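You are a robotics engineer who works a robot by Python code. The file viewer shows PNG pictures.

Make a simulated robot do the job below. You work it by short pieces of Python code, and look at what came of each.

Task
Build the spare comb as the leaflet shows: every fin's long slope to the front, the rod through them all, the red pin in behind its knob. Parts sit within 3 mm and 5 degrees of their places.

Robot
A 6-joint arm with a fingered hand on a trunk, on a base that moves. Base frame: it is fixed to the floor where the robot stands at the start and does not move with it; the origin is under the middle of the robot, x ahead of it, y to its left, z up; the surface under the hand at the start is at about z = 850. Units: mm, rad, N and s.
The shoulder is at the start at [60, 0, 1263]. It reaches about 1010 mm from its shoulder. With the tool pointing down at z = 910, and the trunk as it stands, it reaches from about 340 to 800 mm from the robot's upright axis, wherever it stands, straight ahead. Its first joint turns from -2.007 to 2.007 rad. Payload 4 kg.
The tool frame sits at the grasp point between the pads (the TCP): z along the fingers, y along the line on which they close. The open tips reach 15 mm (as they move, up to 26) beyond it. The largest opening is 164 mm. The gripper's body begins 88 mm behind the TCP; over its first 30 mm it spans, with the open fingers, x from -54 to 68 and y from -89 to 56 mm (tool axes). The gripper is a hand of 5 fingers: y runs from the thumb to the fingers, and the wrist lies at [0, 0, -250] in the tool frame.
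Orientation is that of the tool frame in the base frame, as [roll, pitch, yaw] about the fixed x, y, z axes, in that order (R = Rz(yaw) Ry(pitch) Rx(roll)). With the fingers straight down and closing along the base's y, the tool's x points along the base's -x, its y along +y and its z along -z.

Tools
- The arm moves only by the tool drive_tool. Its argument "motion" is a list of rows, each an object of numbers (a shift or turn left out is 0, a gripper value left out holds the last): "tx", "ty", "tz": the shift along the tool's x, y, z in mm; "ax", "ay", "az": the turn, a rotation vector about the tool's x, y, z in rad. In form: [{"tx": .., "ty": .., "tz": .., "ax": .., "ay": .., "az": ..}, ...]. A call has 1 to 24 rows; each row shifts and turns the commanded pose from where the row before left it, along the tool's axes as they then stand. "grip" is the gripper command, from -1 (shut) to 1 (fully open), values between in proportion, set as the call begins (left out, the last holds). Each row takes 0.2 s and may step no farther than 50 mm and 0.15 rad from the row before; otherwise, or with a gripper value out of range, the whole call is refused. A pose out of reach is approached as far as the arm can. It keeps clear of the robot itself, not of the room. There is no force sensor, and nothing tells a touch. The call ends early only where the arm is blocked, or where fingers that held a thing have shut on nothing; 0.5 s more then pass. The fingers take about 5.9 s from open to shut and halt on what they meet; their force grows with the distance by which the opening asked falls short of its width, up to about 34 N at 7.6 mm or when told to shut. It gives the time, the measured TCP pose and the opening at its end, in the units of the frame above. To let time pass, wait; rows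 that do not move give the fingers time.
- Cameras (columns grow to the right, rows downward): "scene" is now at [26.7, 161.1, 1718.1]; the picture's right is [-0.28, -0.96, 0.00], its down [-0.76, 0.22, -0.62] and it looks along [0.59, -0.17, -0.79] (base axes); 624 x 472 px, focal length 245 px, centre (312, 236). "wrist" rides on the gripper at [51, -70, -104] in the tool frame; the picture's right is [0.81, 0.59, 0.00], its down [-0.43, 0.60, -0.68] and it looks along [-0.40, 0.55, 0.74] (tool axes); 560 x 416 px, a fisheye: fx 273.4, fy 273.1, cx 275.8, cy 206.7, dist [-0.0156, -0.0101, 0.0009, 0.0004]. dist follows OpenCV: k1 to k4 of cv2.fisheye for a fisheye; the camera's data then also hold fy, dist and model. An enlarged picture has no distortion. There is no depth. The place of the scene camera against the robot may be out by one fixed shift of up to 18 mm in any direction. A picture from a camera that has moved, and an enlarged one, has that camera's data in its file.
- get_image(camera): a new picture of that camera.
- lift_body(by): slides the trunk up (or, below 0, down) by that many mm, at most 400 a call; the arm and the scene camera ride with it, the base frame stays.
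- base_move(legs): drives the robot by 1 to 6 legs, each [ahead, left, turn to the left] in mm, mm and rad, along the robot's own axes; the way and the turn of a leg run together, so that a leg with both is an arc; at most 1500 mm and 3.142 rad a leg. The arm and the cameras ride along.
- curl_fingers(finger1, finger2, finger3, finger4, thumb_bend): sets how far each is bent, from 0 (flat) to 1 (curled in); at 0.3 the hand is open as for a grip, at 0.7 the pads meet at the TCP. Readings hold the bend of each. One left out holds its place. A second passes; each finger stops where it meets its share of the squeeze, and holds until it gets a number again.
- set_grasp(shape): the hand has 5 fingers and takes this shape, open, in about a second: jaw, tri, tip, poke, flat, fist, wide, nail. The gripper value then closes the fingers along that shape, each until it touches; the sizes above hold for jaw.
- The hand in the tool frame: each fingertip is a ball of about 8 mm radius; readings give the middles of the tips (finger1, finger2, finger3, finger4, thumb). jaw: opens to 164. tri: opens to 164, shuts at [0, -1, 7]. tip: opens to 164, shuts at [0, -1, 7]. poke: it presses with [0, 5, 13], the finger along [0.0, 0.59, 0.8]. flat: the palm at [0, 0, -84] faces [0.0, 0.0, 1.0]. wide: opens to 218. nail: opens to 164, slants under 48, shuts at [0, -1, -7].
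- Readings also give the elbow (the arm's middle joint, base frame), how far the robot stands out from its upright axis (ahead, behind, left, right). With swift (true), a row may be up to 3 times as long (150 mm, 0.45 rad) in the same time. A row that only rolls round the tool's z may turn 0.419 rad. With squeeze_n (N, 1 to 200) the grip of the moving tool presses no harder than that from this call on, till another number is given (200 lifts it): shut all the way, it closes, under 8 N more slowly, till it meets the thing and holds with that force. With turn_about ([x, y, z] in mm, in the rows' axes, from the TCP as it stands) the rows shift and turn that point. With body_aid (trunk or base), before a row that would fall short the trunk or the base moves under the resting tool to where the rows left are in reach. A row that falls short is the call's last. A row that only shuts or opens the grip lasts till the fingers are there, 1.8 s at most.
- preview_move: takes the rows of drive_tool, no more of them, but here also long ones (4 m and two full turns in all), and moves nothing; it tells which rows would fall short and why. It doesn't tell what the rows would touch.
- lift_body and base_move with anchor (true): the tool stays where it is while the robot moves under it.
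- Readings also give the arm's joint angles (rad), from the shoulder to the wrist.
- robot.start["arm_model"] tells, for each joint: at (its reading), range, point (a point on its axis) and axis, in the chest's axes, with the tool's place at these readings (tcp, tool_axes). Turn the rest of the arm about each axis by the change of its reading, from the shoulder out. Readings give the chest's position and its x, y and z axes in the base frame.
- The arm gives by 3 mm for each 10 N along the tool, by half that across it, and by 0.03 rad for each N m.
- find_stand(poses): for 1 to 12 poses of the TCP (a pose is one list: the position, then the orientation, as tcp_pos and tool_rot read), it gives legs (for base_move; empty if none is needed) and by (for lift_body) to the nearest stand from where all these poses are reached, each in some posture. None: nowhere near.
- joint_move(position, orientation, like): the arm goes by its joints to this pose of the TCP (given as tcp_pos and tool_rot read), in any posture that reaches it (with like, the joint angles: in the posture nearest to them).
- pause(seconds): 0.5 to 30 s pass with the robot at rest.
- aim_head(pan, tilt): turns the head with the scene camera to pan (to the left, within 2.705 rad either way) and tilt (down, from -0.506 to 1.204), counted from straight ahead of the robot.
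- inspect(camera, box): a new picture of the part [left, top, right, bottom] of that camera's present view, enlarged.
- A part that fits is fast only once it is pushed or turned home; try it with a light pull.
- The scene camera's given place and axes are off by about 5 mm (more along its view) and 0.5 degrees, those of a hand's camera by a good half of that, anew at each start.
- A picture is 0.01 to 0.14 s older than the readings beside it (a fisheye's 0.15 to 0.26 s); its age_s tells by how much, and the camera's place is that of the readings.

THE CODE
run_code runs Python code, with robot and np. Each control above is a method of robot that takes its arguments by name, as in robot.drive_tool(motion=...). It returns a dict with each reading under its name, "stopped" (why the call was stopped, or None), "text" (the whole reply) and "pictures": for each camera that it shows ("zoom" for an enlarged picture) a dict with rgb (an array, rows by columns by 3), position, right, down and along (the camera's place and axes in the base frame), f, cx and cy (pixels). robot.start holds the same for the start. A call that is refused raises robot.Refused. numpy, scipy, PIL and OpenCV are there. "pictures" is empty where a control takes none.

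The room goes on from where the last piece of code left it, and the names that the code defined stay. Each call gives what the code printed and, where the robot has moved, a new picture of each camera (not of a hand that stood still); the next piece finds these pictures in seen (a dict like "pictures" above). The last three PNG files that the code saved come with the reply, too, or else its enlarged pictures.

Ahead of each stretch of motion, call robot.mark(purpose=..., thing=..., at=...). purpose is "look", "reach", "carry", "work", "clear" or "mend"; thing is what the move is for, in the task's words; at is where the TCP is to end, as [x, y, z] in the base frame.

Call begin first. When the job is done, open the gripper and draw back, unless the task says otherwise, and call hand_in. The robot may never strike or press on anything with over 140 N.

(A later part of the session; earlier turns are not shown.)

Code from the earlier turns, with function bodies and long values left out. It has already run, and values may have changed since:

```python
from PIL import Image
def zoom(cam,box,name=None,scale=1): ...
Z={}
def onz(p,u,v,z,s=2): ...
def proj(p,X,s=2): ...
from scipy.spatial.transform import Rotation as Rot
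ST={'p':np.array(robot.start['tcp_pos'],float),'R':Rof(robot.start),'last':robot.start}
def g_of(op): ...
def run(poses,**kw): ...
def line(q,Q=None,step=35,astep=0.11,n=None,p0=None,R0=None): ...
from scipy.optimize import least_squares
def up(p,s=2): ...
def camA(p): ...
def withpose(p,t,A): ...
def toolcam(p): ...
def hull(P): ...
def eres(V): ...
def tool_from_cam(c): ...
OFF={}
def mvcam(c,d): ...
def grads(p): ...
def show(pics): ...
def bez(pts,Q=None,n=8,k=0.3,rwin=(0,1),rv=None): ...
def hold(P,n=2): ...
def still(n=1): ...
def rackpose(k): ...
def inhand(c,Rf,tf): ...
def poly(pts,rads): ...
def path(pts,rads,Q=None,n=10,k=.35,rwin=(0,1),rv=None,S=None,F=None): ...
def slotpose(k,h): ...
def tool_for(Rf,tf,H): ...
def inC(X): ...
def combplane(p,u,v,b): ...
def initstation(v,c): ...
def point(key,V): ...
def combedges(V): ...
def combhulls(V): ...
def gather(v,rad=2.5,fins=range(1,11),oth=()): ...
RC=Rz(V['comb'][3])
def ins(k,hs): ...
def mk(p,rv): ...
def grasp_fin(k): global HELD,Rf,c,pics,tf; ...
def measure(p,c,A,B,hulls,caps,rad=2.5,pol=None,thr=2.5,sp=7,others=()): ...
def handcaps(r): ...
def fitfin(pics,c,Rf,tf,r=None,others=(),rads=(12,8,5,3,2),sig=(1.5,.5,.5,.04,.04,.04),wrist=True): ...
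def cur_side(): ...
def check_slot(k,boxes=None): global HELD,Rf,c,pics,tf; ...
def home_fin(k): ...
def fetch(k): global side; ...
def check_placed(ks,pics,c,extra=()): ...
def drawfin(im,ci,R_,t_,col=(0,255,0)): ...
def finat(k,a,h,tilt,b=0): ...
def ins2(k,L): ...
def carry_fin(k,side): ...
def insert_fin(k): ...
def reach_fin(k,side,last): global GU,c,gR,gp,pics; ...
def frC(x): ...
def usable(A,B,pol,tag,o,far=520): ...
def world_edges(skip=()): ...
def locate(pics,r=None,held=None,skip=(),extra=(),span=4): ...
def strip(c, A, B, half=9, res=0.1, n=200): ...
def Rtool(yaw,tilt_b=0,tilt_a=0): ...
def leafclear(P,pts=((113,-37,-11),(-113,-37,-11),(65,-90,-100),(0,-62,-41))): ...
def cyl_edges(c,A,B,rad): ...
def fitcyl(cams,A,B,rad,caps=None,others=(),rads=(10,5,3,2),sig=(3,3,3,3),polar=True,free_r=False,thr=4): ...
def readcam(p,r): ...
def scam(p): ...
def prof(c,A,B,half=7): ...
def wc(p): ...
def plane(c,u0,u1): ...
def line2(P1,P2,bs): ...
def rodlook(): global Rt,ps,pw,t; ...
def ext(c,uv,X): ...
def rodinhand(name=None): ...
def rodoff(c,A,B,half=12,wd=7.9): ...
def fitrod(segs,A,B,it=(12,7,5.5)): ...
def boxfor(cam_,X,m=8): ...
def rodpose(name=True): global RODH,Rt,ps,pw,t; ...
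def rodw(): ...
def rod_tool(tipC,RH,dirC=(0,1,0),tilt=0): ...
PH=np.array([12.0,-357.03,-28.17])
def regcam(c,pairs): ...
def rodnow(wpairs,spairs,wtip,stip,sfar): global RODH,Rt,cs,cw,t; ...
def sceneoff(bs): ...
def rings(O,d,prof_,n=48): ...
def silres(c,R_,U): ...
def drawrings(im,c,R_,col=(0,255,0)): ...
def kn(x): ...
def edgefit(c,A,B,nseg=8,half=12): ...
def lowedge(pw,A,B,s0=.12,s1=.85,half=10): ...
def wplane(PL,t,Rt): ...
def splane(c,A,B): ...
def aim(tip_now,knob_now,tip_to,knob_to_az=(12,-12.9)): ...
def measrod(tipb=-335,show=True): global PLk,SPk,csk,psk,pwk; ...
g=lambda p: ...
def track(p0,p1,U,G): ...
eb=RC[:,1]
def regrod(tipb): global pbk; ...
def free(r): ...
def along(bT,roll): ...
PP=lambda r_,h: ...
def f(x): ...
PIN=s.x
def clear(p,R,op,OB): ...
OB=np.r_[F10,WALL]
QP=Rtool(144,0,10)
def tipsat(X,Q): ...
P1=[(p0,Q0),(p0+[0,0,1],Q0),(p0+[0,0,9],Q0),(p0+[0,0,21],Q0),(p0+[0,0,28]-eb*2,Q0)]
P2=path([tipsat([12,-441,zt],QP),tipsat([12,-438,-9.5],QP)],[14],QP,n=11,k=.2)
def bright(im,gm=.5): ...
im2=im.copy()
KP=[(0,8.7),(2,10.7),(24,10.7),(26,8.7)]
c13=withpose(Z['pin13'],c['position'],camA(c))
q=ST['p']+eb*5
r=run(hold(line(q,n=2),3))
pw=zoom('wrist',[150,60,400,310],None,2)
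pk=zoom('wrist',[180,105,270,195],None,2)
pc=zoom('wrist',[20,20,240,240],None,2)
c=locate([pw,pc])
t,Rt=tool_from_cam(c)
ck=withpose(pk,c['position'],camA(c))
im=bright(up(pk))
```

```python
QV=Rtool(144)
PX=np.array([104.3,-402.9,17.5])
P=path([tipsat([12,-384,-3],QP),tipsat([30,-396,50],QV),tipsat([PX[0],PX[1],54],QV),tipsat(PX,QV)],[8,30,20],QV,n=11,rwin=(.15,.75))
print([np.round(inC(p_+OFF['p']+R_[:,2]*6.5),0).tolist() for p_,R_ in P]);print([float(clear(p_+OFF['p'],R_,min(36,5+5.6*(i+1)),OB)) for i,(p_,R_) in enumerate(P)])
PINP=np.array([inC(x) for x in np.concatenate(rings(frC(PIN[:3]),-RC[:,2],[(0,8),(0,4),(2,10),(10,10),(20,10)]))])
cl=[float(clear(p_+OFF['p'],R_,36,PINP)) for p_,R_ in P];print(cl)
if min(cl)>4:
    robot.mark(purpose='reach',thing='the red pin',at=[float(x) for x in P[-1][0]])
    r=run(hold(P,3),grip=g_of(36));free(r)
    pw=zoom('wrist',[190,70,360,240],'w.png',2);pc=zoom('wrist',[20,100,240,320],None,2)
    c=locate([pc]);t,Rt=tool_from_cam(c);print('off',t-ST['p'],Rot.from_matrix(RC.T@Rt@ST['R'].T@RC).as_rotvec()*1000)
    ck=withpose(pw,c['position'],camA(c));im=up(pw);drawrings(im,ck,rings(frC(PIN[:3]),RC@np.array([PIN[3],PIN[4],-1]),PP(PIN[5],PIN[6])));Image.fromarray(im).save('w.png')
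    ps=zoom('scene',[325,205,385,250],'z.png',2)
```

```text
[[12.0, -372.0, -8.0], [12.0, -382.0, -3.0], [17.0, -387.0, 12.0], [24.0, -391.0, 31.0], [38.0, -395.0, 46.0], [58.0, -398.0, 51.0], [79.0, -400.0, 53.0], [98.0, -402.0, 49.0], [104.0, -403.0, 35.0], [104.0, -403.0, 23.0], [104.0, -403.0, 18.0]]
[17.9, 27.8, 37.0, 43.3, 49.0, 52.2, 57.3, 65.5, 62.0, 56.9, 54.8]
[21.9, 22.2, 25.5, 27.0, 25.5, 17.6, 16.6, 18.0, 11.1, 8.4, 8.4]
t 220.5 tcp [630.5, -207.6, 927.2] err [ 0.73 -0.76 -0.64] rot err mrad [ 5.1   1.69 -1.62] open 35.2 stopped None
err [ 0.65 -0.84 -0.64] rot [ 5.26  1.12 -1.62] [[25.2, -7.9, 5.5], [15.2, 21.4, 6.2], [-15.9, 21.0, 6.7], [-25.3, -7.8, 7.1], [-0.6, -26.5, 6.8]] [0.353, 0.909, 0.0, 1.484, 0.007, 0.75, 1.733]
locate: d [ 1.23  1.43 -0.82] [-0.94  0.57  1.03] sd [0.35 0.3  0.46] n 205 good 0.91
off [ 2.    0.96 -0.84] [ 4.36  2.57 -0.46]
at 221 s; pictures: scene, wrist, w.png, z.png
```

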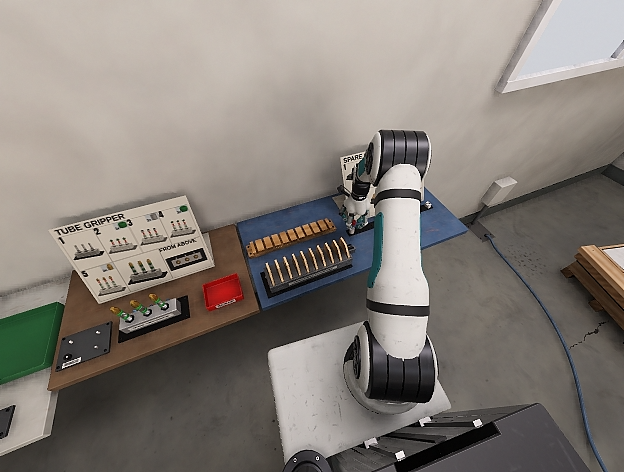

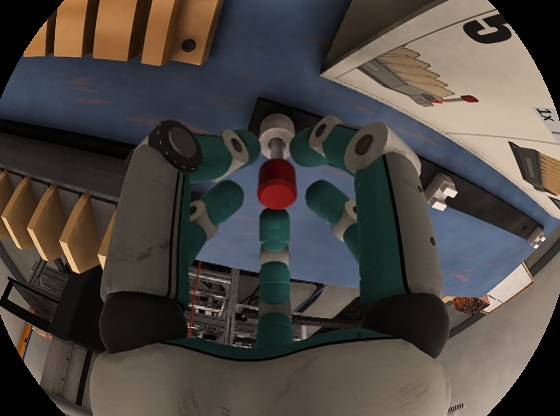

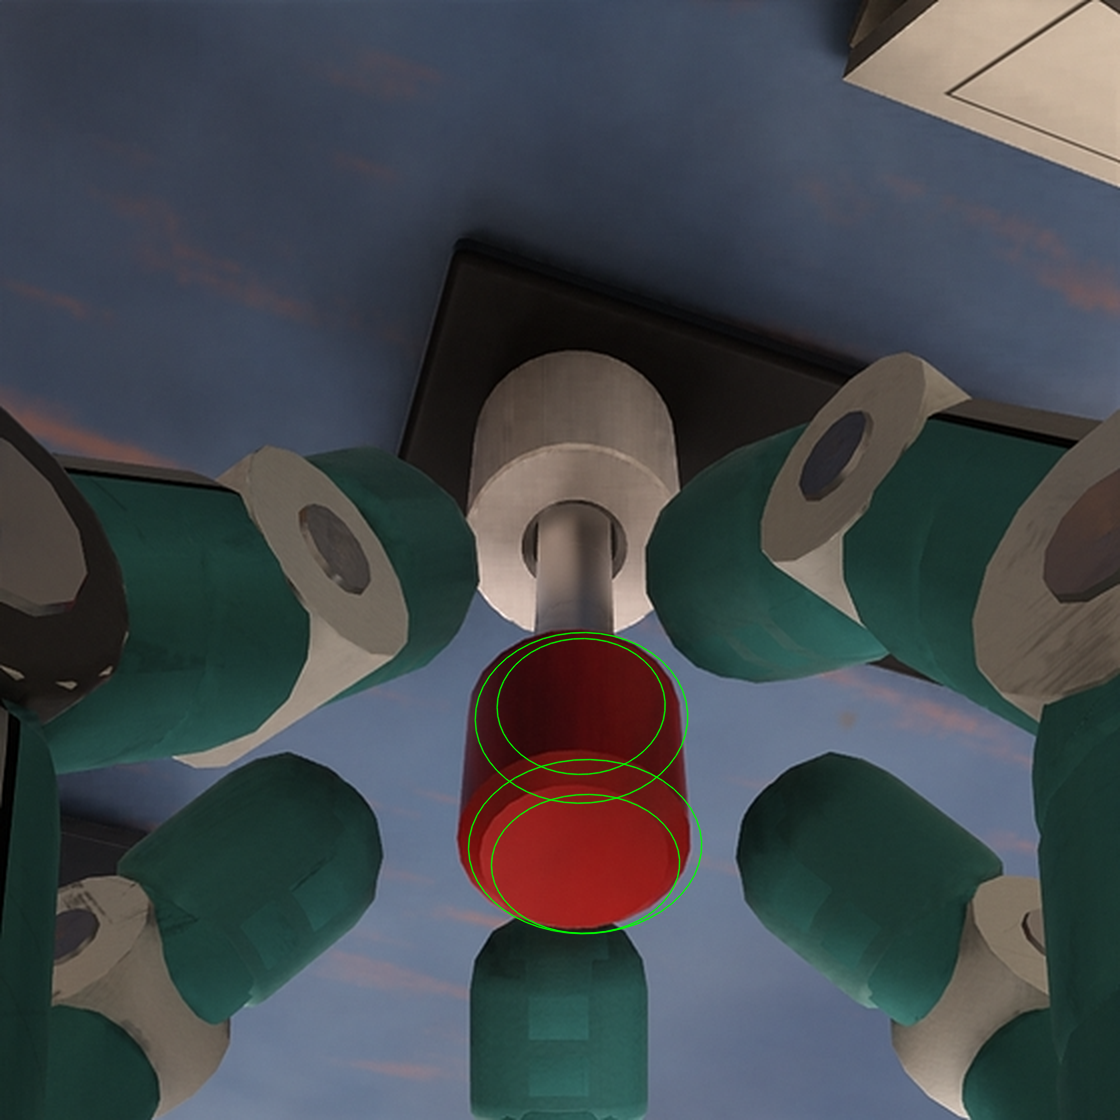

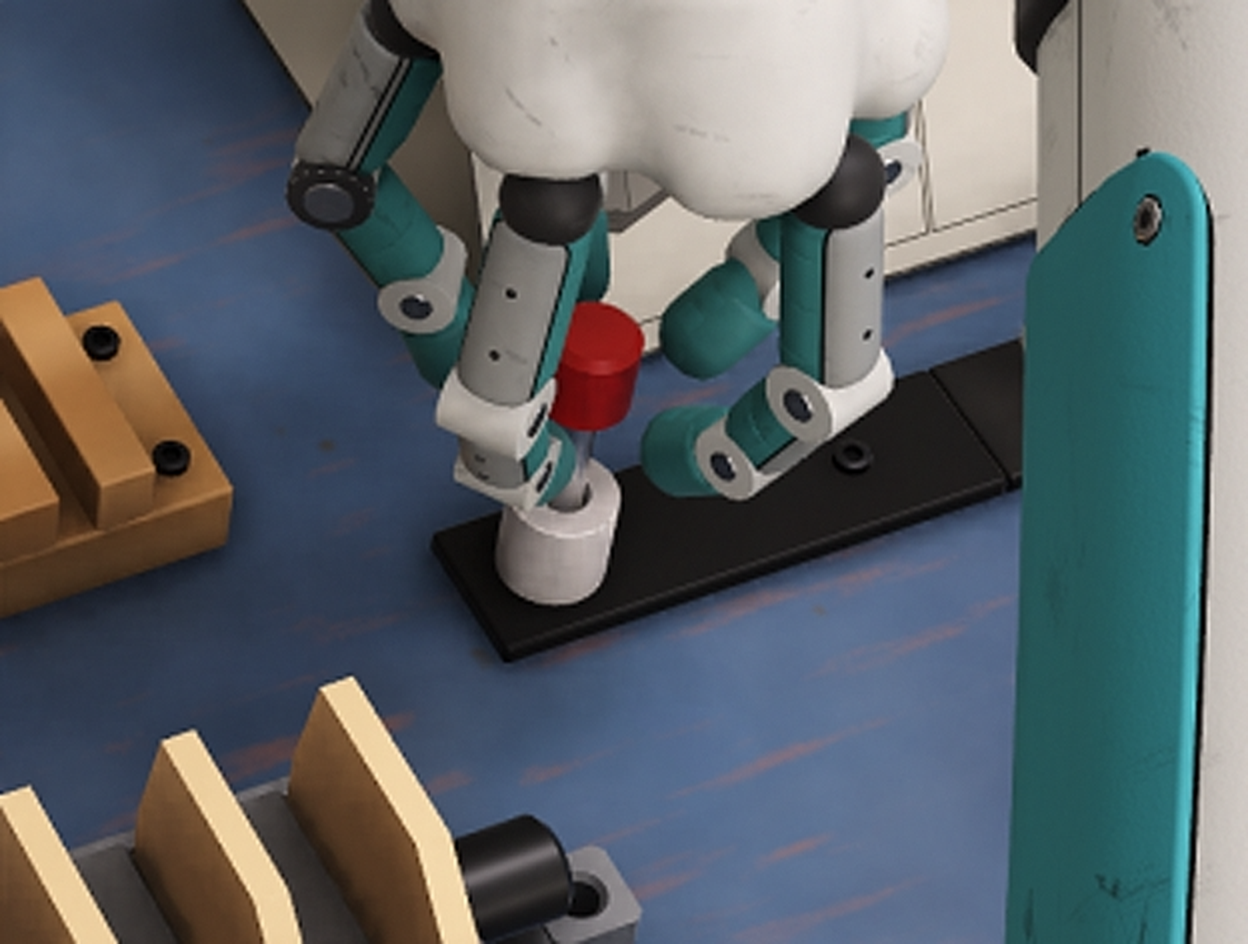

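```python
ct=toolcam(pw)
print('axis px',proj(ct,np.array([[0,0,-2.],[-15.5,21.3,6.5]])))
ztop=(Rt.T@(frC(PIN[:3])-t))[2];Xt=onz(ct,574.5+3,853,ztop);print('pin top in tool',Xt)
SS=[(459,835),(470,690),(500,652),(540,633),(620,635),(660,660),(682,700),(690,835),(675,880),(630,918),(575,929),(515,915),(475,880)]
s=least_squares(lambda x:silres(ct,rings(x,np.array([0,0,1.]),PP(9.97,22)),SS),[0,0,-3.]);print(s.x,s.fun.std())
d=ST['R']@np.array([Xt[0],Xt[1],-1.0]);print(d)
if np.linalg.norm(d)<3.5:
    q=ST['p']+d
    r=run(hold([(q,ST['R'])],1),grip=-1,squeeze_n=16);free(r)
    pw=zoom('wrist',[190,70,360,240],'w.png',2)
```

```text
axis px [[565.99 849.7 ]
 [565.59 995.03]]
pin top in tool [ 1.37 -0.25 -3.61]
[ 0.79  0.27 -3.27] 1.6615178107576376
[ 1.32 -0.46  1.  ]
t 221.4 tcp [632.1, -206.6, 928.6] err [ 1.02  0.7  -0.24] rot err mrad [ 5.1   1.69 -1.62] open 15.0 stopped None
err [ 1.09  0.59 -0.24] rot [ 5.26  1.12 -1.62] [[16.7, -5.9, 7.0], [10.7, 14.7, 7.5], [-10.0, 13.6, 7.4], [-15.3, -5.5, 8.1], [-0.9, -16.4, 7.5]] [0.351, 0.909, 0.0, 1.48, 0.007, 0.754, 1.733]
at 221 s; pictures: scene, wrist, w.png
```

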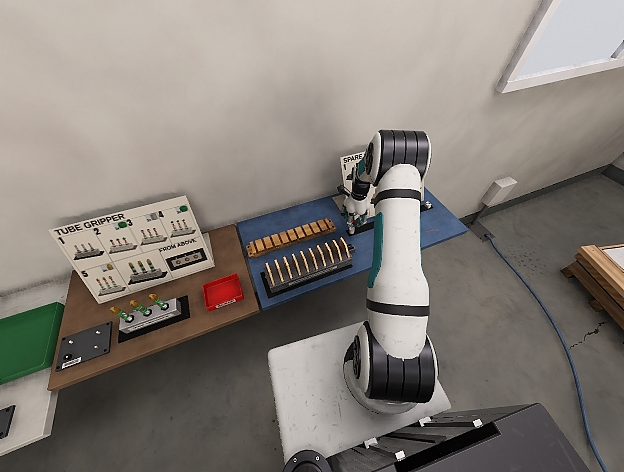

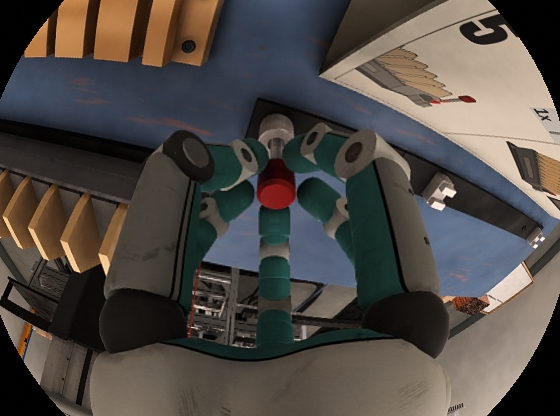

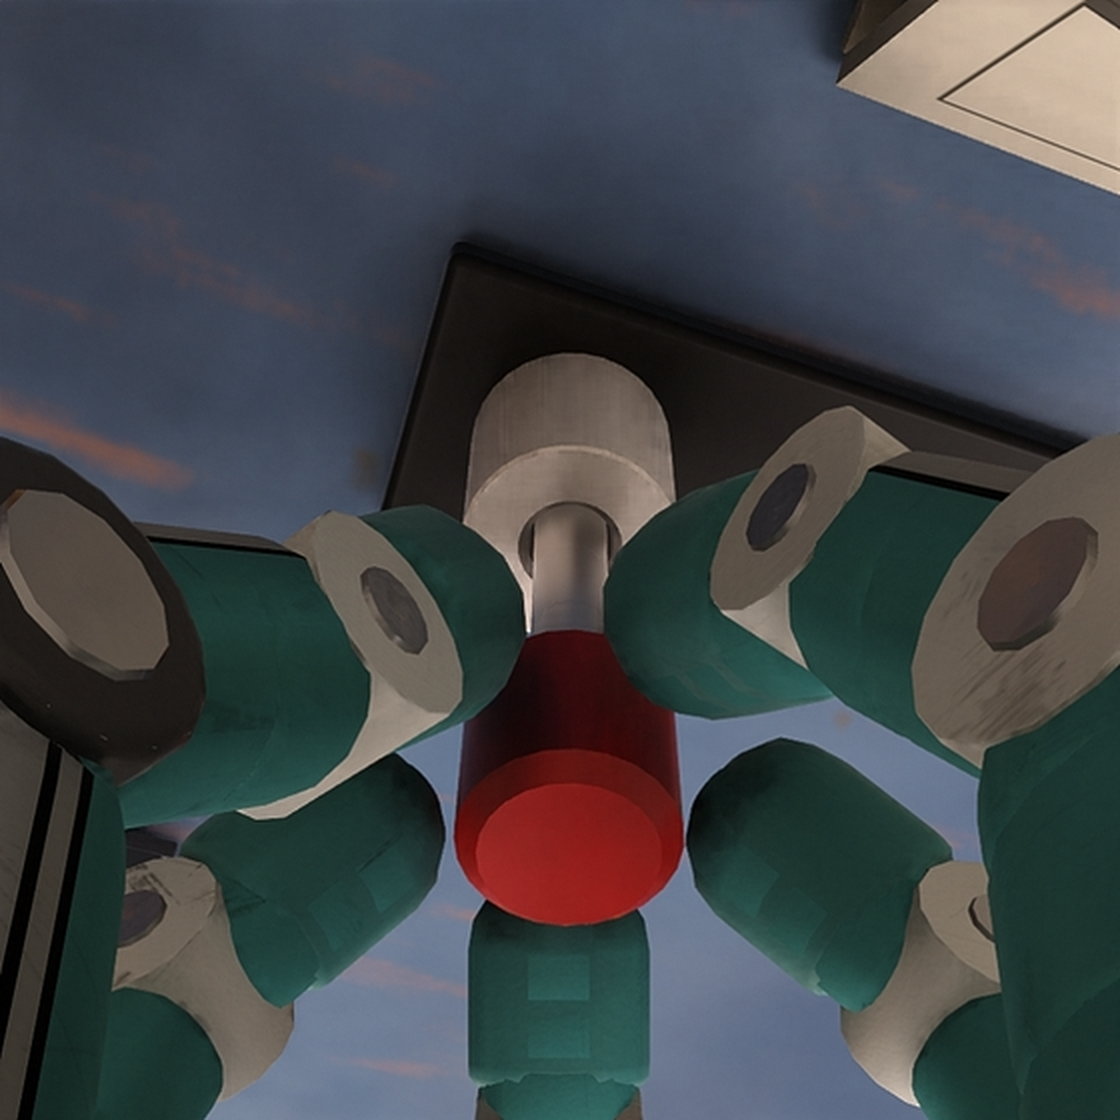

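```python
OFF['p']=np.array([2.3,0,.2])
p0=ST['p'].copy();qh=frC([12.3,-358,53])-OFF['p']
P=[(p0+[0,0,z],QV) for z in (1,6,15,26)]
sv=dict(ST);ST['p']=P[-1][0]
P+=path([p0+[0,0,44],qh+[0,0,15]-eb*2,qh],[10,14],QV,S=np.array([.1,.22,.38,.55,.72,.86,.96,1.]));ST.update(sv)
print([np.round(inC(p_+OFF['p']+R_[:,2]*74),0).tolist() for p_,R_ in P])
robot.mark(purpose='carry',thing='the red pin',at=[float(x) for x in qh])
r=run(hold(P,3));free(r)
pw=zoom('wrist',[215,95,335,215],'w.png',2);pc=zoom('wrist',[20,20,260,260],None,2);pc2=zoom('wrist',[170,50,310,190],None,2)
ps=zoom('scene',[330,218,380,256],'z.png',2)
```

```text
[[105.0, -403.0, -48.0], [105.0, -403.0, -44.0], [105.0, -403.0, -34.0], [105.0, -403.0, -24.0], [105.0, -403.0, -11.0], [93.0, -397.0, -6.0], [75.0, -389.0, -6.0], [55.0, -380.0, -6.0], [35.0, -371.0, -6.0], [19.0, -363.0, -7.0], [13.0, -359.0, -16.0], [12.0, -358.0, -21.0]]
t 224.5 tcp [534.5, -172.8, 959.0] err [0.91 0.   1.66] rot err mrad [ 5.1   1.69 -1.62] open 13.9 stopped None
err [ 0.9  -0.1   1.66] rot [ 5.26  1.12 -1.62] [[14.1, -5.3, 5.4], [10.4, 13.4, 6.7], [-9.3, 11.8, 6.0], [-12.2, -4.3, 6.7], [-0.1, -13.0, 6.5]] [0.353, 0.646, 0.0, 1.895, 0.009, 0.602, 1.731]
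at 225 s; pictures: scene, wrist, w.png, z.png
```

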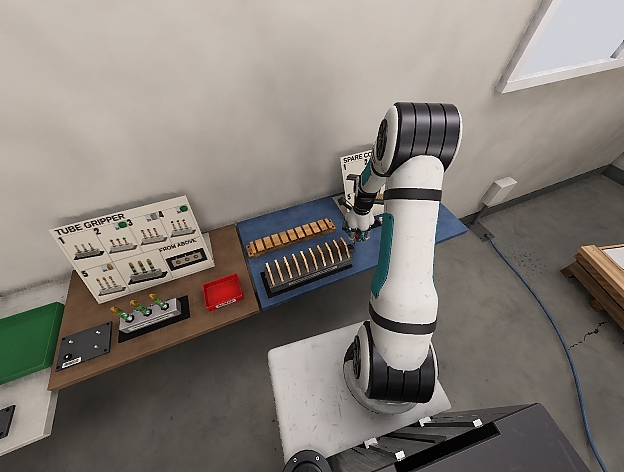

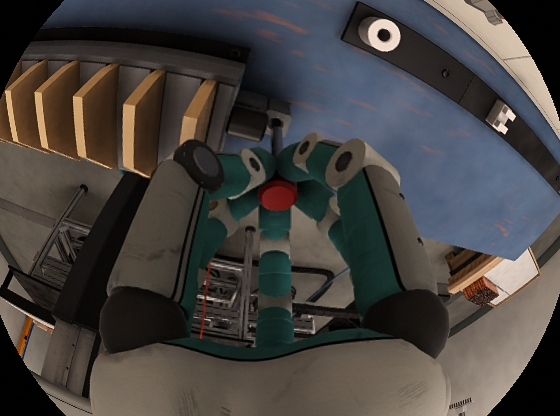

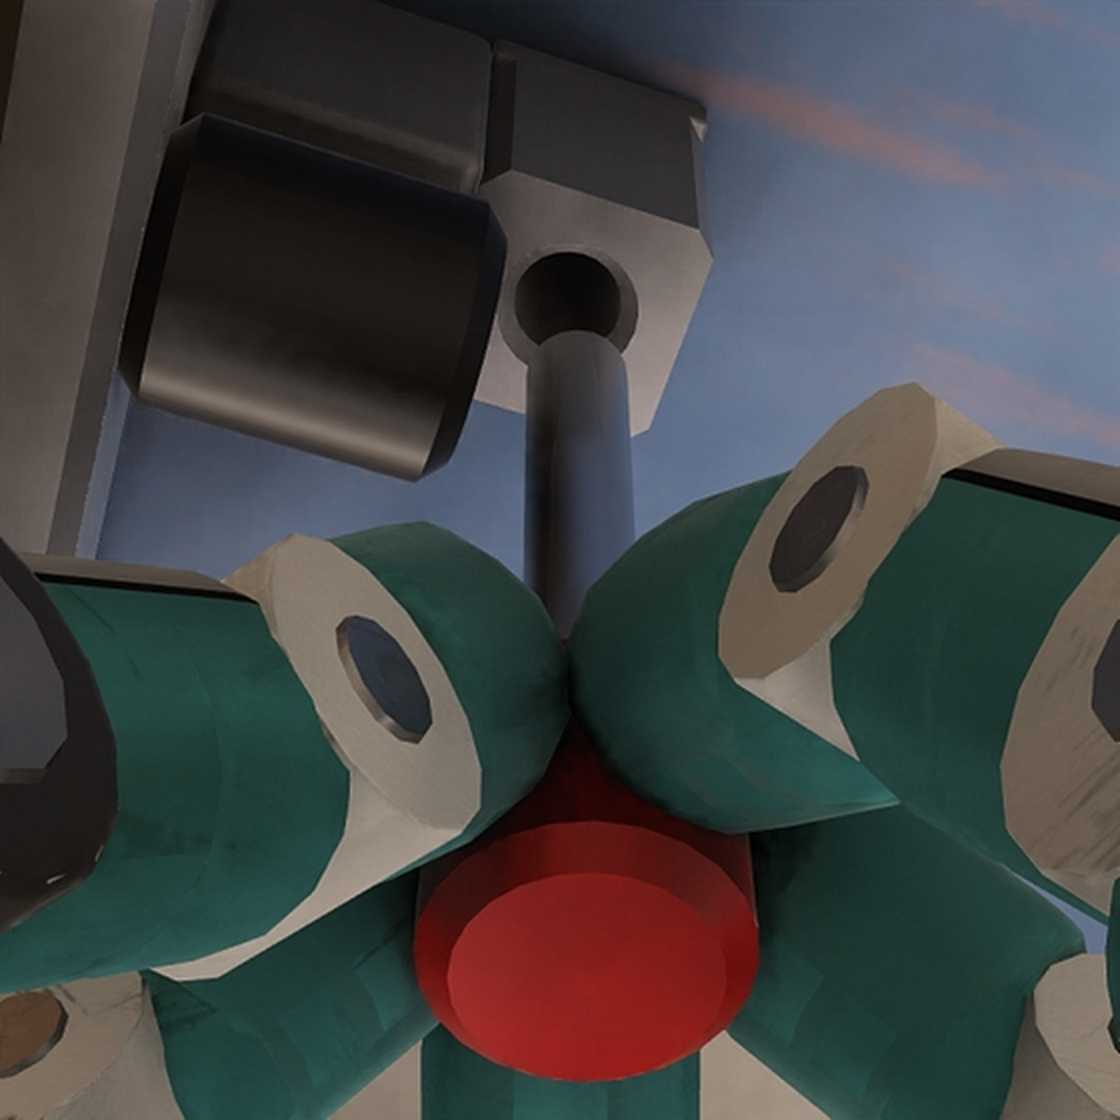

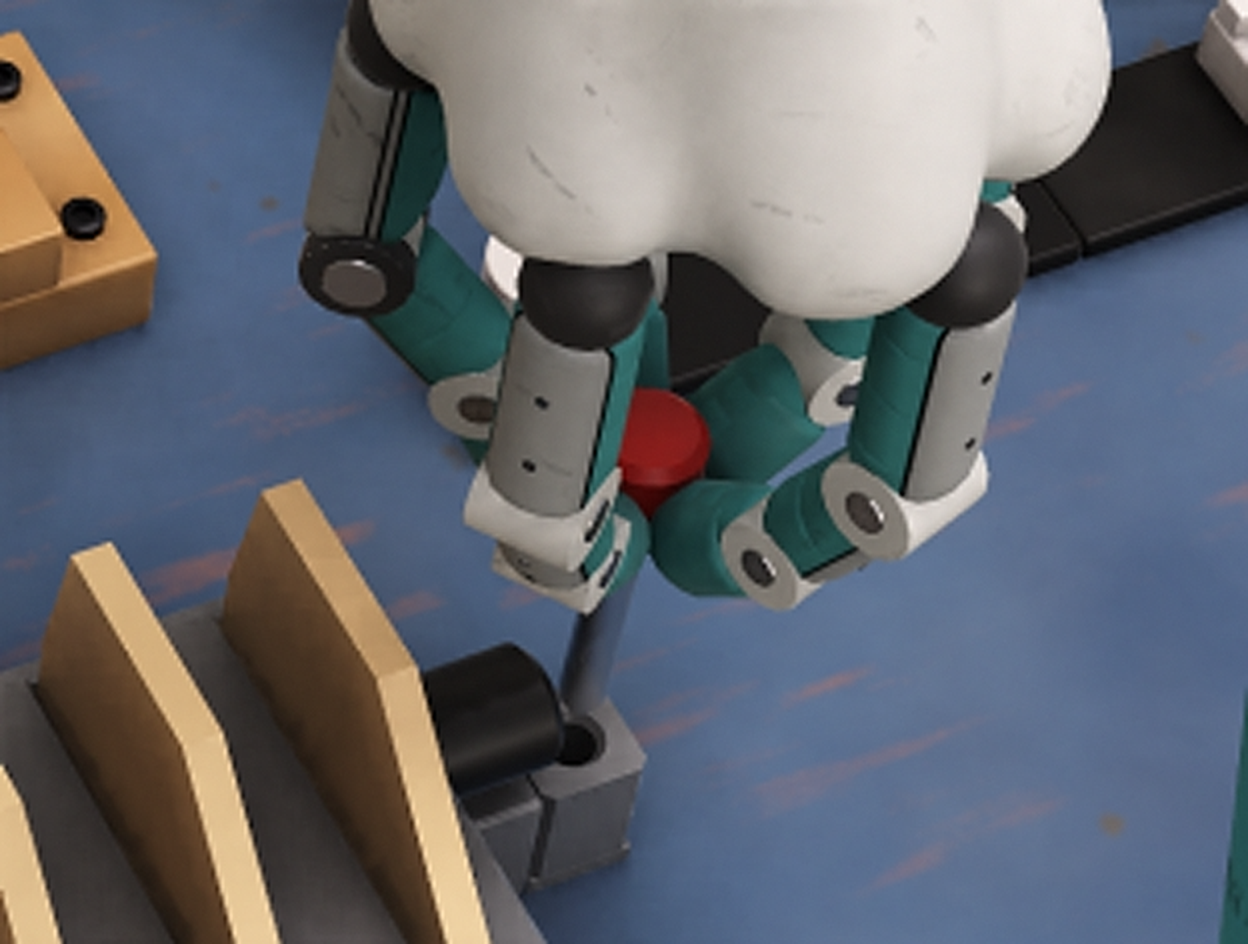

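```python
pinhull=[hull(list(np.concatenate(rings(frC([12,-358,62]),-RC[:,2],[(0,7),(88,7)],12)))),hull(list(np.concatenate(rings(frC([12,-322,-13]),-eb,[(0,12),(28,12)],12))))]
c=locate([pc,pc2],extra=pinhull);t,Rt=tool_from_cam(c);print('off',t-ST['p'],Rot.from_matrix(RC.T@Rt@ST['R'].T@RC).as_rotvec()*1000)
ck=withpose(pw,c['position'],camA(c));print(proj(ck,frC(PH)))
ps=zoom('scene',[340,230,370,253],None,2);cs=scam(ps);print(proj(cs,frC(PH)))
pz=zoom('wrist',[252,105,302,155],None,2);cz=withpose(pz,c['position'],camA(c))
im=bright(up(pz),.6);drawrings(im,cz,rings(frC(PH),-RC[:,2],[(0,5.75),(1.4,4.35)]));Image.fromarray(im).save('w.png')
im=bright(up(ps),.7);Image.fromarray(im).save('z.png')
```

```text
locate: d [ 2.81  0.77 -1.48] [ 0.19 11.01  0.15] sd [0.21 0.09 0.12] n 551 good 0.72
off [3.28 1.02 1.07] [ 5.68 12.24 -0.77]
[572.01 304.54]
[554.55 673.09]
at 225 s; pictures: w.png, z.png
```

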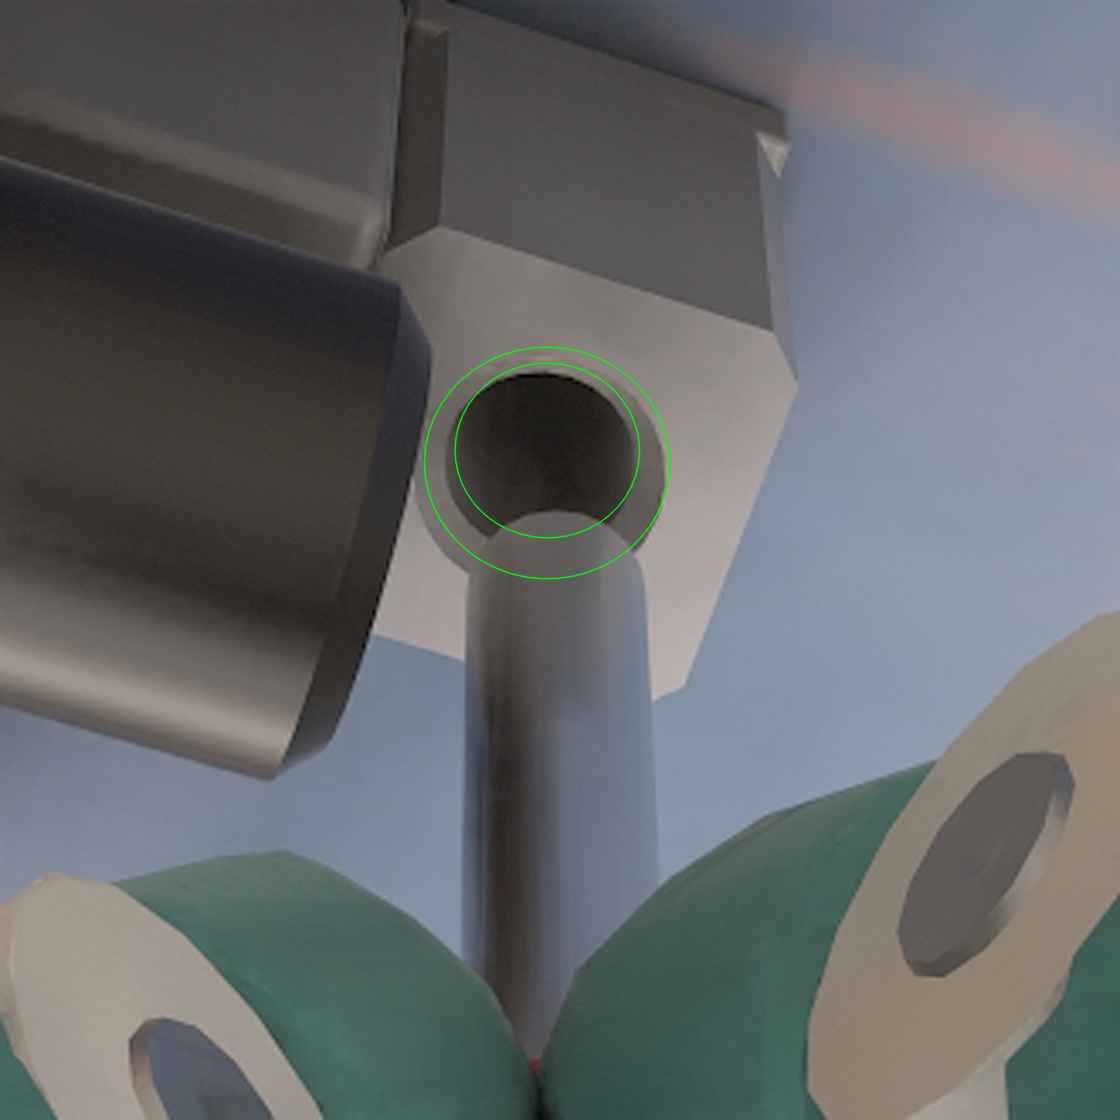

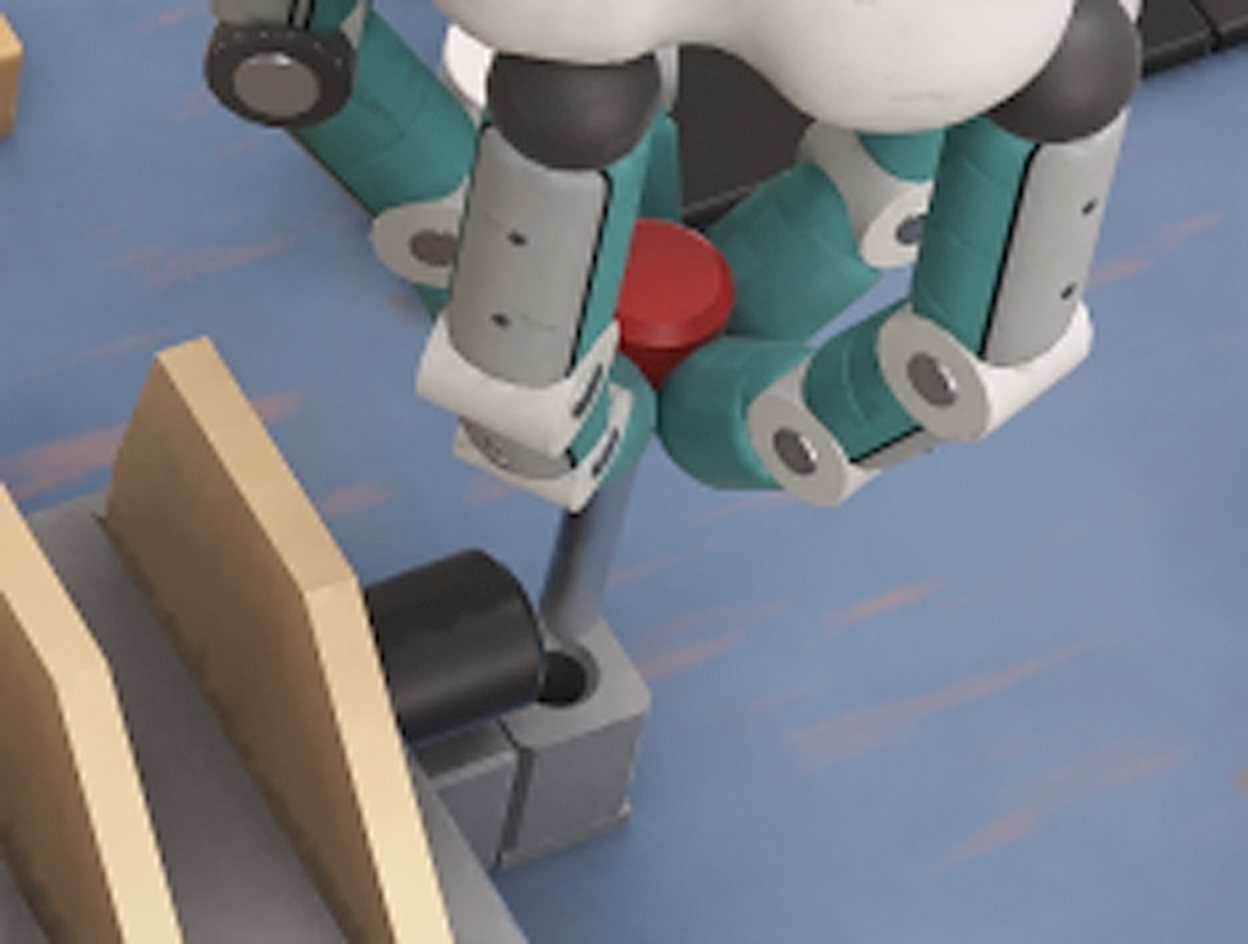

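```python
def fitpin(cz,ck,cs,verbose=True):
    Sh=[(415,945),(430,1005),(470,1048),(530,1075),(590,1081),(650,1072),(710,1042),(748,1000),(759,950)]
    Ss=[(466,600),(464,750),(462,900),(648,605),(654,740),(660,860),(556,510),(520,518),(492,540),(472,568),(595,519),(630,549),(643,573)]
    Sc=[(568,515),(555,562),(542,610),(635,480),(618,545),(600,610),(568,640),(548,632),(590,632)]
    Sch=[(660,220),(700,232),(725,258),(734,295)]
    def geo(x):
        d=RC@np.array([x[3],x[4],1]);d/=np.linalg.norm(d);T=frC(x[:3])
        return rings(T,d,[(0,x[6]),(x[7],4),(54,4)]),rings(T+d*x[5],-d,PP(10,22))
    def f(x):
        S_,H_=geo(x)
        return np.r_[silres(ck,H_,Sh)/2,silres(cz,S_,Ss)/2,silres(cs,S_,Sc)/2,silres(cs,H_,Sch)/3,(x[5]-76)/1,(x[6]-3)/.5,(x[7]-2)/1]
    s=least_squares(f,[12,-358,-20,0,0,76,3,2],x_scale=[1,1,1,.02,.02,1,1,1]);sd=np.sqrt(np.diag(np.linalg.inv(s.jac.T@s.jac)));print(np.round(s.x,3).tolist(),'sd',sd[:3],'rms',s.fun.std().round(2));return s.x,geo(s.x)
cs2=regcam(cs,[(PH,np.array([559,673.]))])
for c_ in (c,mvcam(readcam(pz,r),np.array([1.3,1,-.4,0,.003,0]))):
    cz2=regcam(withpose(pz,c_['position'],camA(c_)),[(PH,np.array([541,475.]))]);ck2=withpose(pw,cz2['position'],camA(cz2))
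    x,(S_,H_)=fitpin(cz2,ck2,cs2);t,Rt=tool_from_cam(cz2);print('tip in tool',Rt.T@(frC(x[:3])-t),'tool',inC(t))
im=bright(up(pz),.6);drawrings(im,cz2,S_+rings(frC(PH),-RC[:,2],[(0,5.9),(1.4,4.5)]));Image.fromarray(im).save('w.png')
im=bright(up(ps),.7);drawrings(im,cs2,S_+H_+rings(frC(PH),-RC[:,2],[(0,5.9),(1.4,4.5)]));Image.fromarray(im).save('z.png')
```

```text
reg [ 0.03  0.07 -0.01] [ 0.38 -0.1   0.27] res [-0.01  0.  ]
reg [ 0.37 -0.07 -0.15] [-0.05 -0.51  0.12] res [ 0.02 -0.02]
[12.796, -357.566, -18.131, 0.0, -0.015, 74.414, 2.733, 3.085] sd [0.1  0.05 0.5 ] rms 0.93
tip in tool [ 0.3   0.69 71.81] tool [  13.8  -357.23   53.68]
reg [ 0.53 -0.18 -0.19] [-0.17 -0.71  0.21] res [ 0.03 -0.03]
[12.759, -357.54, -17.949, -0.004, -0.012, 74.724, 2.763, 3.038] sd [0.1  0.05 0.51] rms 0.96
tip in tool [ 0.22  0.8  72.02] tool [  13.31 -357.08   54.07]
at 225 s; pictures: w.png, z.png
```

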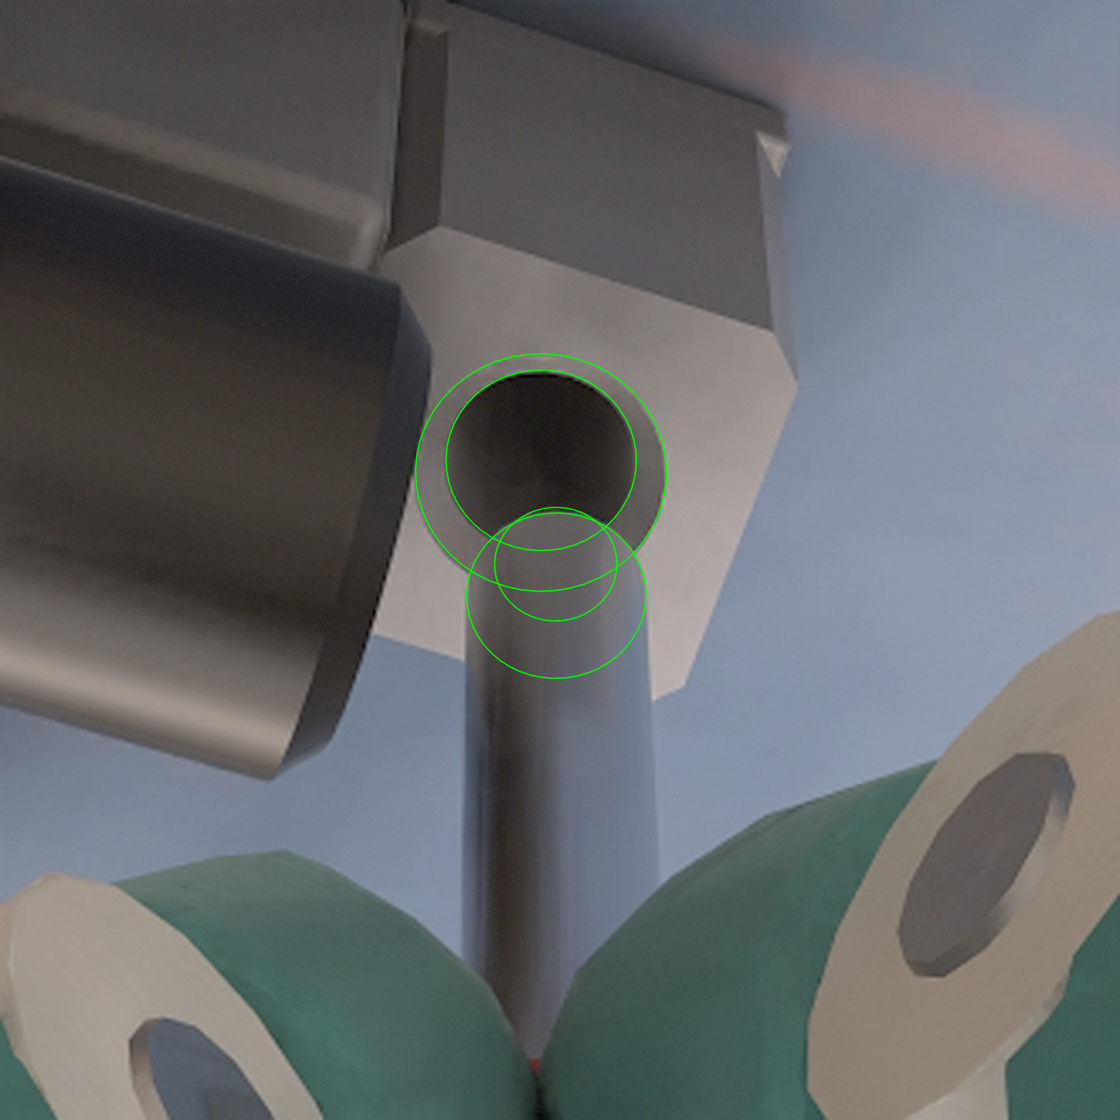

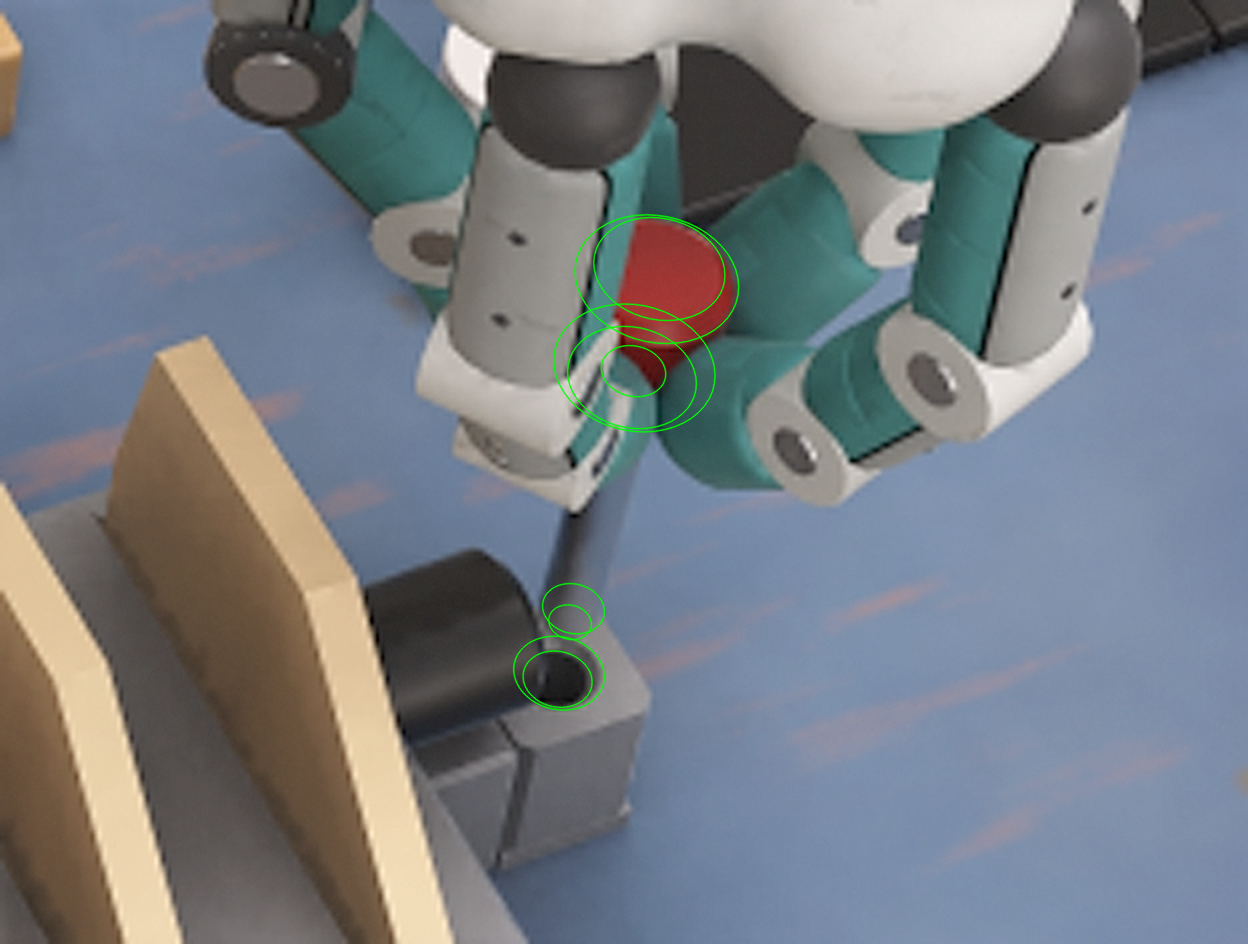

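```python
pw_ref=pw;pinT=dict(tip=Rt.T@(frC(x[:3])-t),z0=ST['p'][2])
q=ST['p']+RC@np.array([-.8,.6,0]);Q=ST['R']
P=[(q+[0,0,-z]+eb*min(.3,max(0,z-10)*.03),Q) for z in (3,6.5,9,11,13,16,20,24,27)]
robot.mark(purpose='work',thing='the red pin',at=[float(v) for v in P[-1][0]])
r=run(hold(P,3));free(r)
def pinstate():
    global pw,pc,pc2,ps,c,t,Rt
    pw=zoom('wrist',[215,95,335,215],'w.png',2);pc=zoom('wrist',[20,20,260,260],None,2);pc2=zoom('wrist',[170,50,310,190],None,2)
    ps=zoom('scene',[340,230,370,253],'z.png',2)
    c=locate([pc,pc2],extra=pinhull);t,Rt=tool_from_cam(c);print('tool',inC(t),'off',t-ST['p'],'tip if fixed',inC(t+Rt@pinT['tip']))
    print('head shift px',track(pw_ref,pw,[[587,873],[590,1078]],[[587,873],[590,1078]])-[[587,873],[590,1078]])
pinstate()
```

```text
t 227.0 tcp [533.8, -172.2, 929.9] err [ 1.1  -0.2  -0.44] rot err mrad [ 5.1   1.69 -1.62] open 13.9 stopped None
err [ 1.07 -0.32 -0.44] rot [ 5.26  1.12 -1.62] [[14.1, -5.3, 5.4], [10.4, 13.4, 6.7], [-9.3, 11.8, 6.0], [-12.2, -4.3, 6.7], [-0.1, -13.0, 6.5]] [0.353, 0.705, 0.0, 1.885, 0.009, 0.553, 1.73]
locate: d [1.05 1.74 0.25] [-1.53  1.07 -0.4 ] sd [0.25 0.11 0.23] n 379 good 0.83
tool [  11.86 -356.67   26.67] off [2.61 0.47 0.87] tip if fixed [  11.41 -357.19  -45.35]
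head shift px [[-2.22  1.32]
 [-0.79  0.08]]
at 227 s; pictures: scene, wrist, w.png, z.png
```

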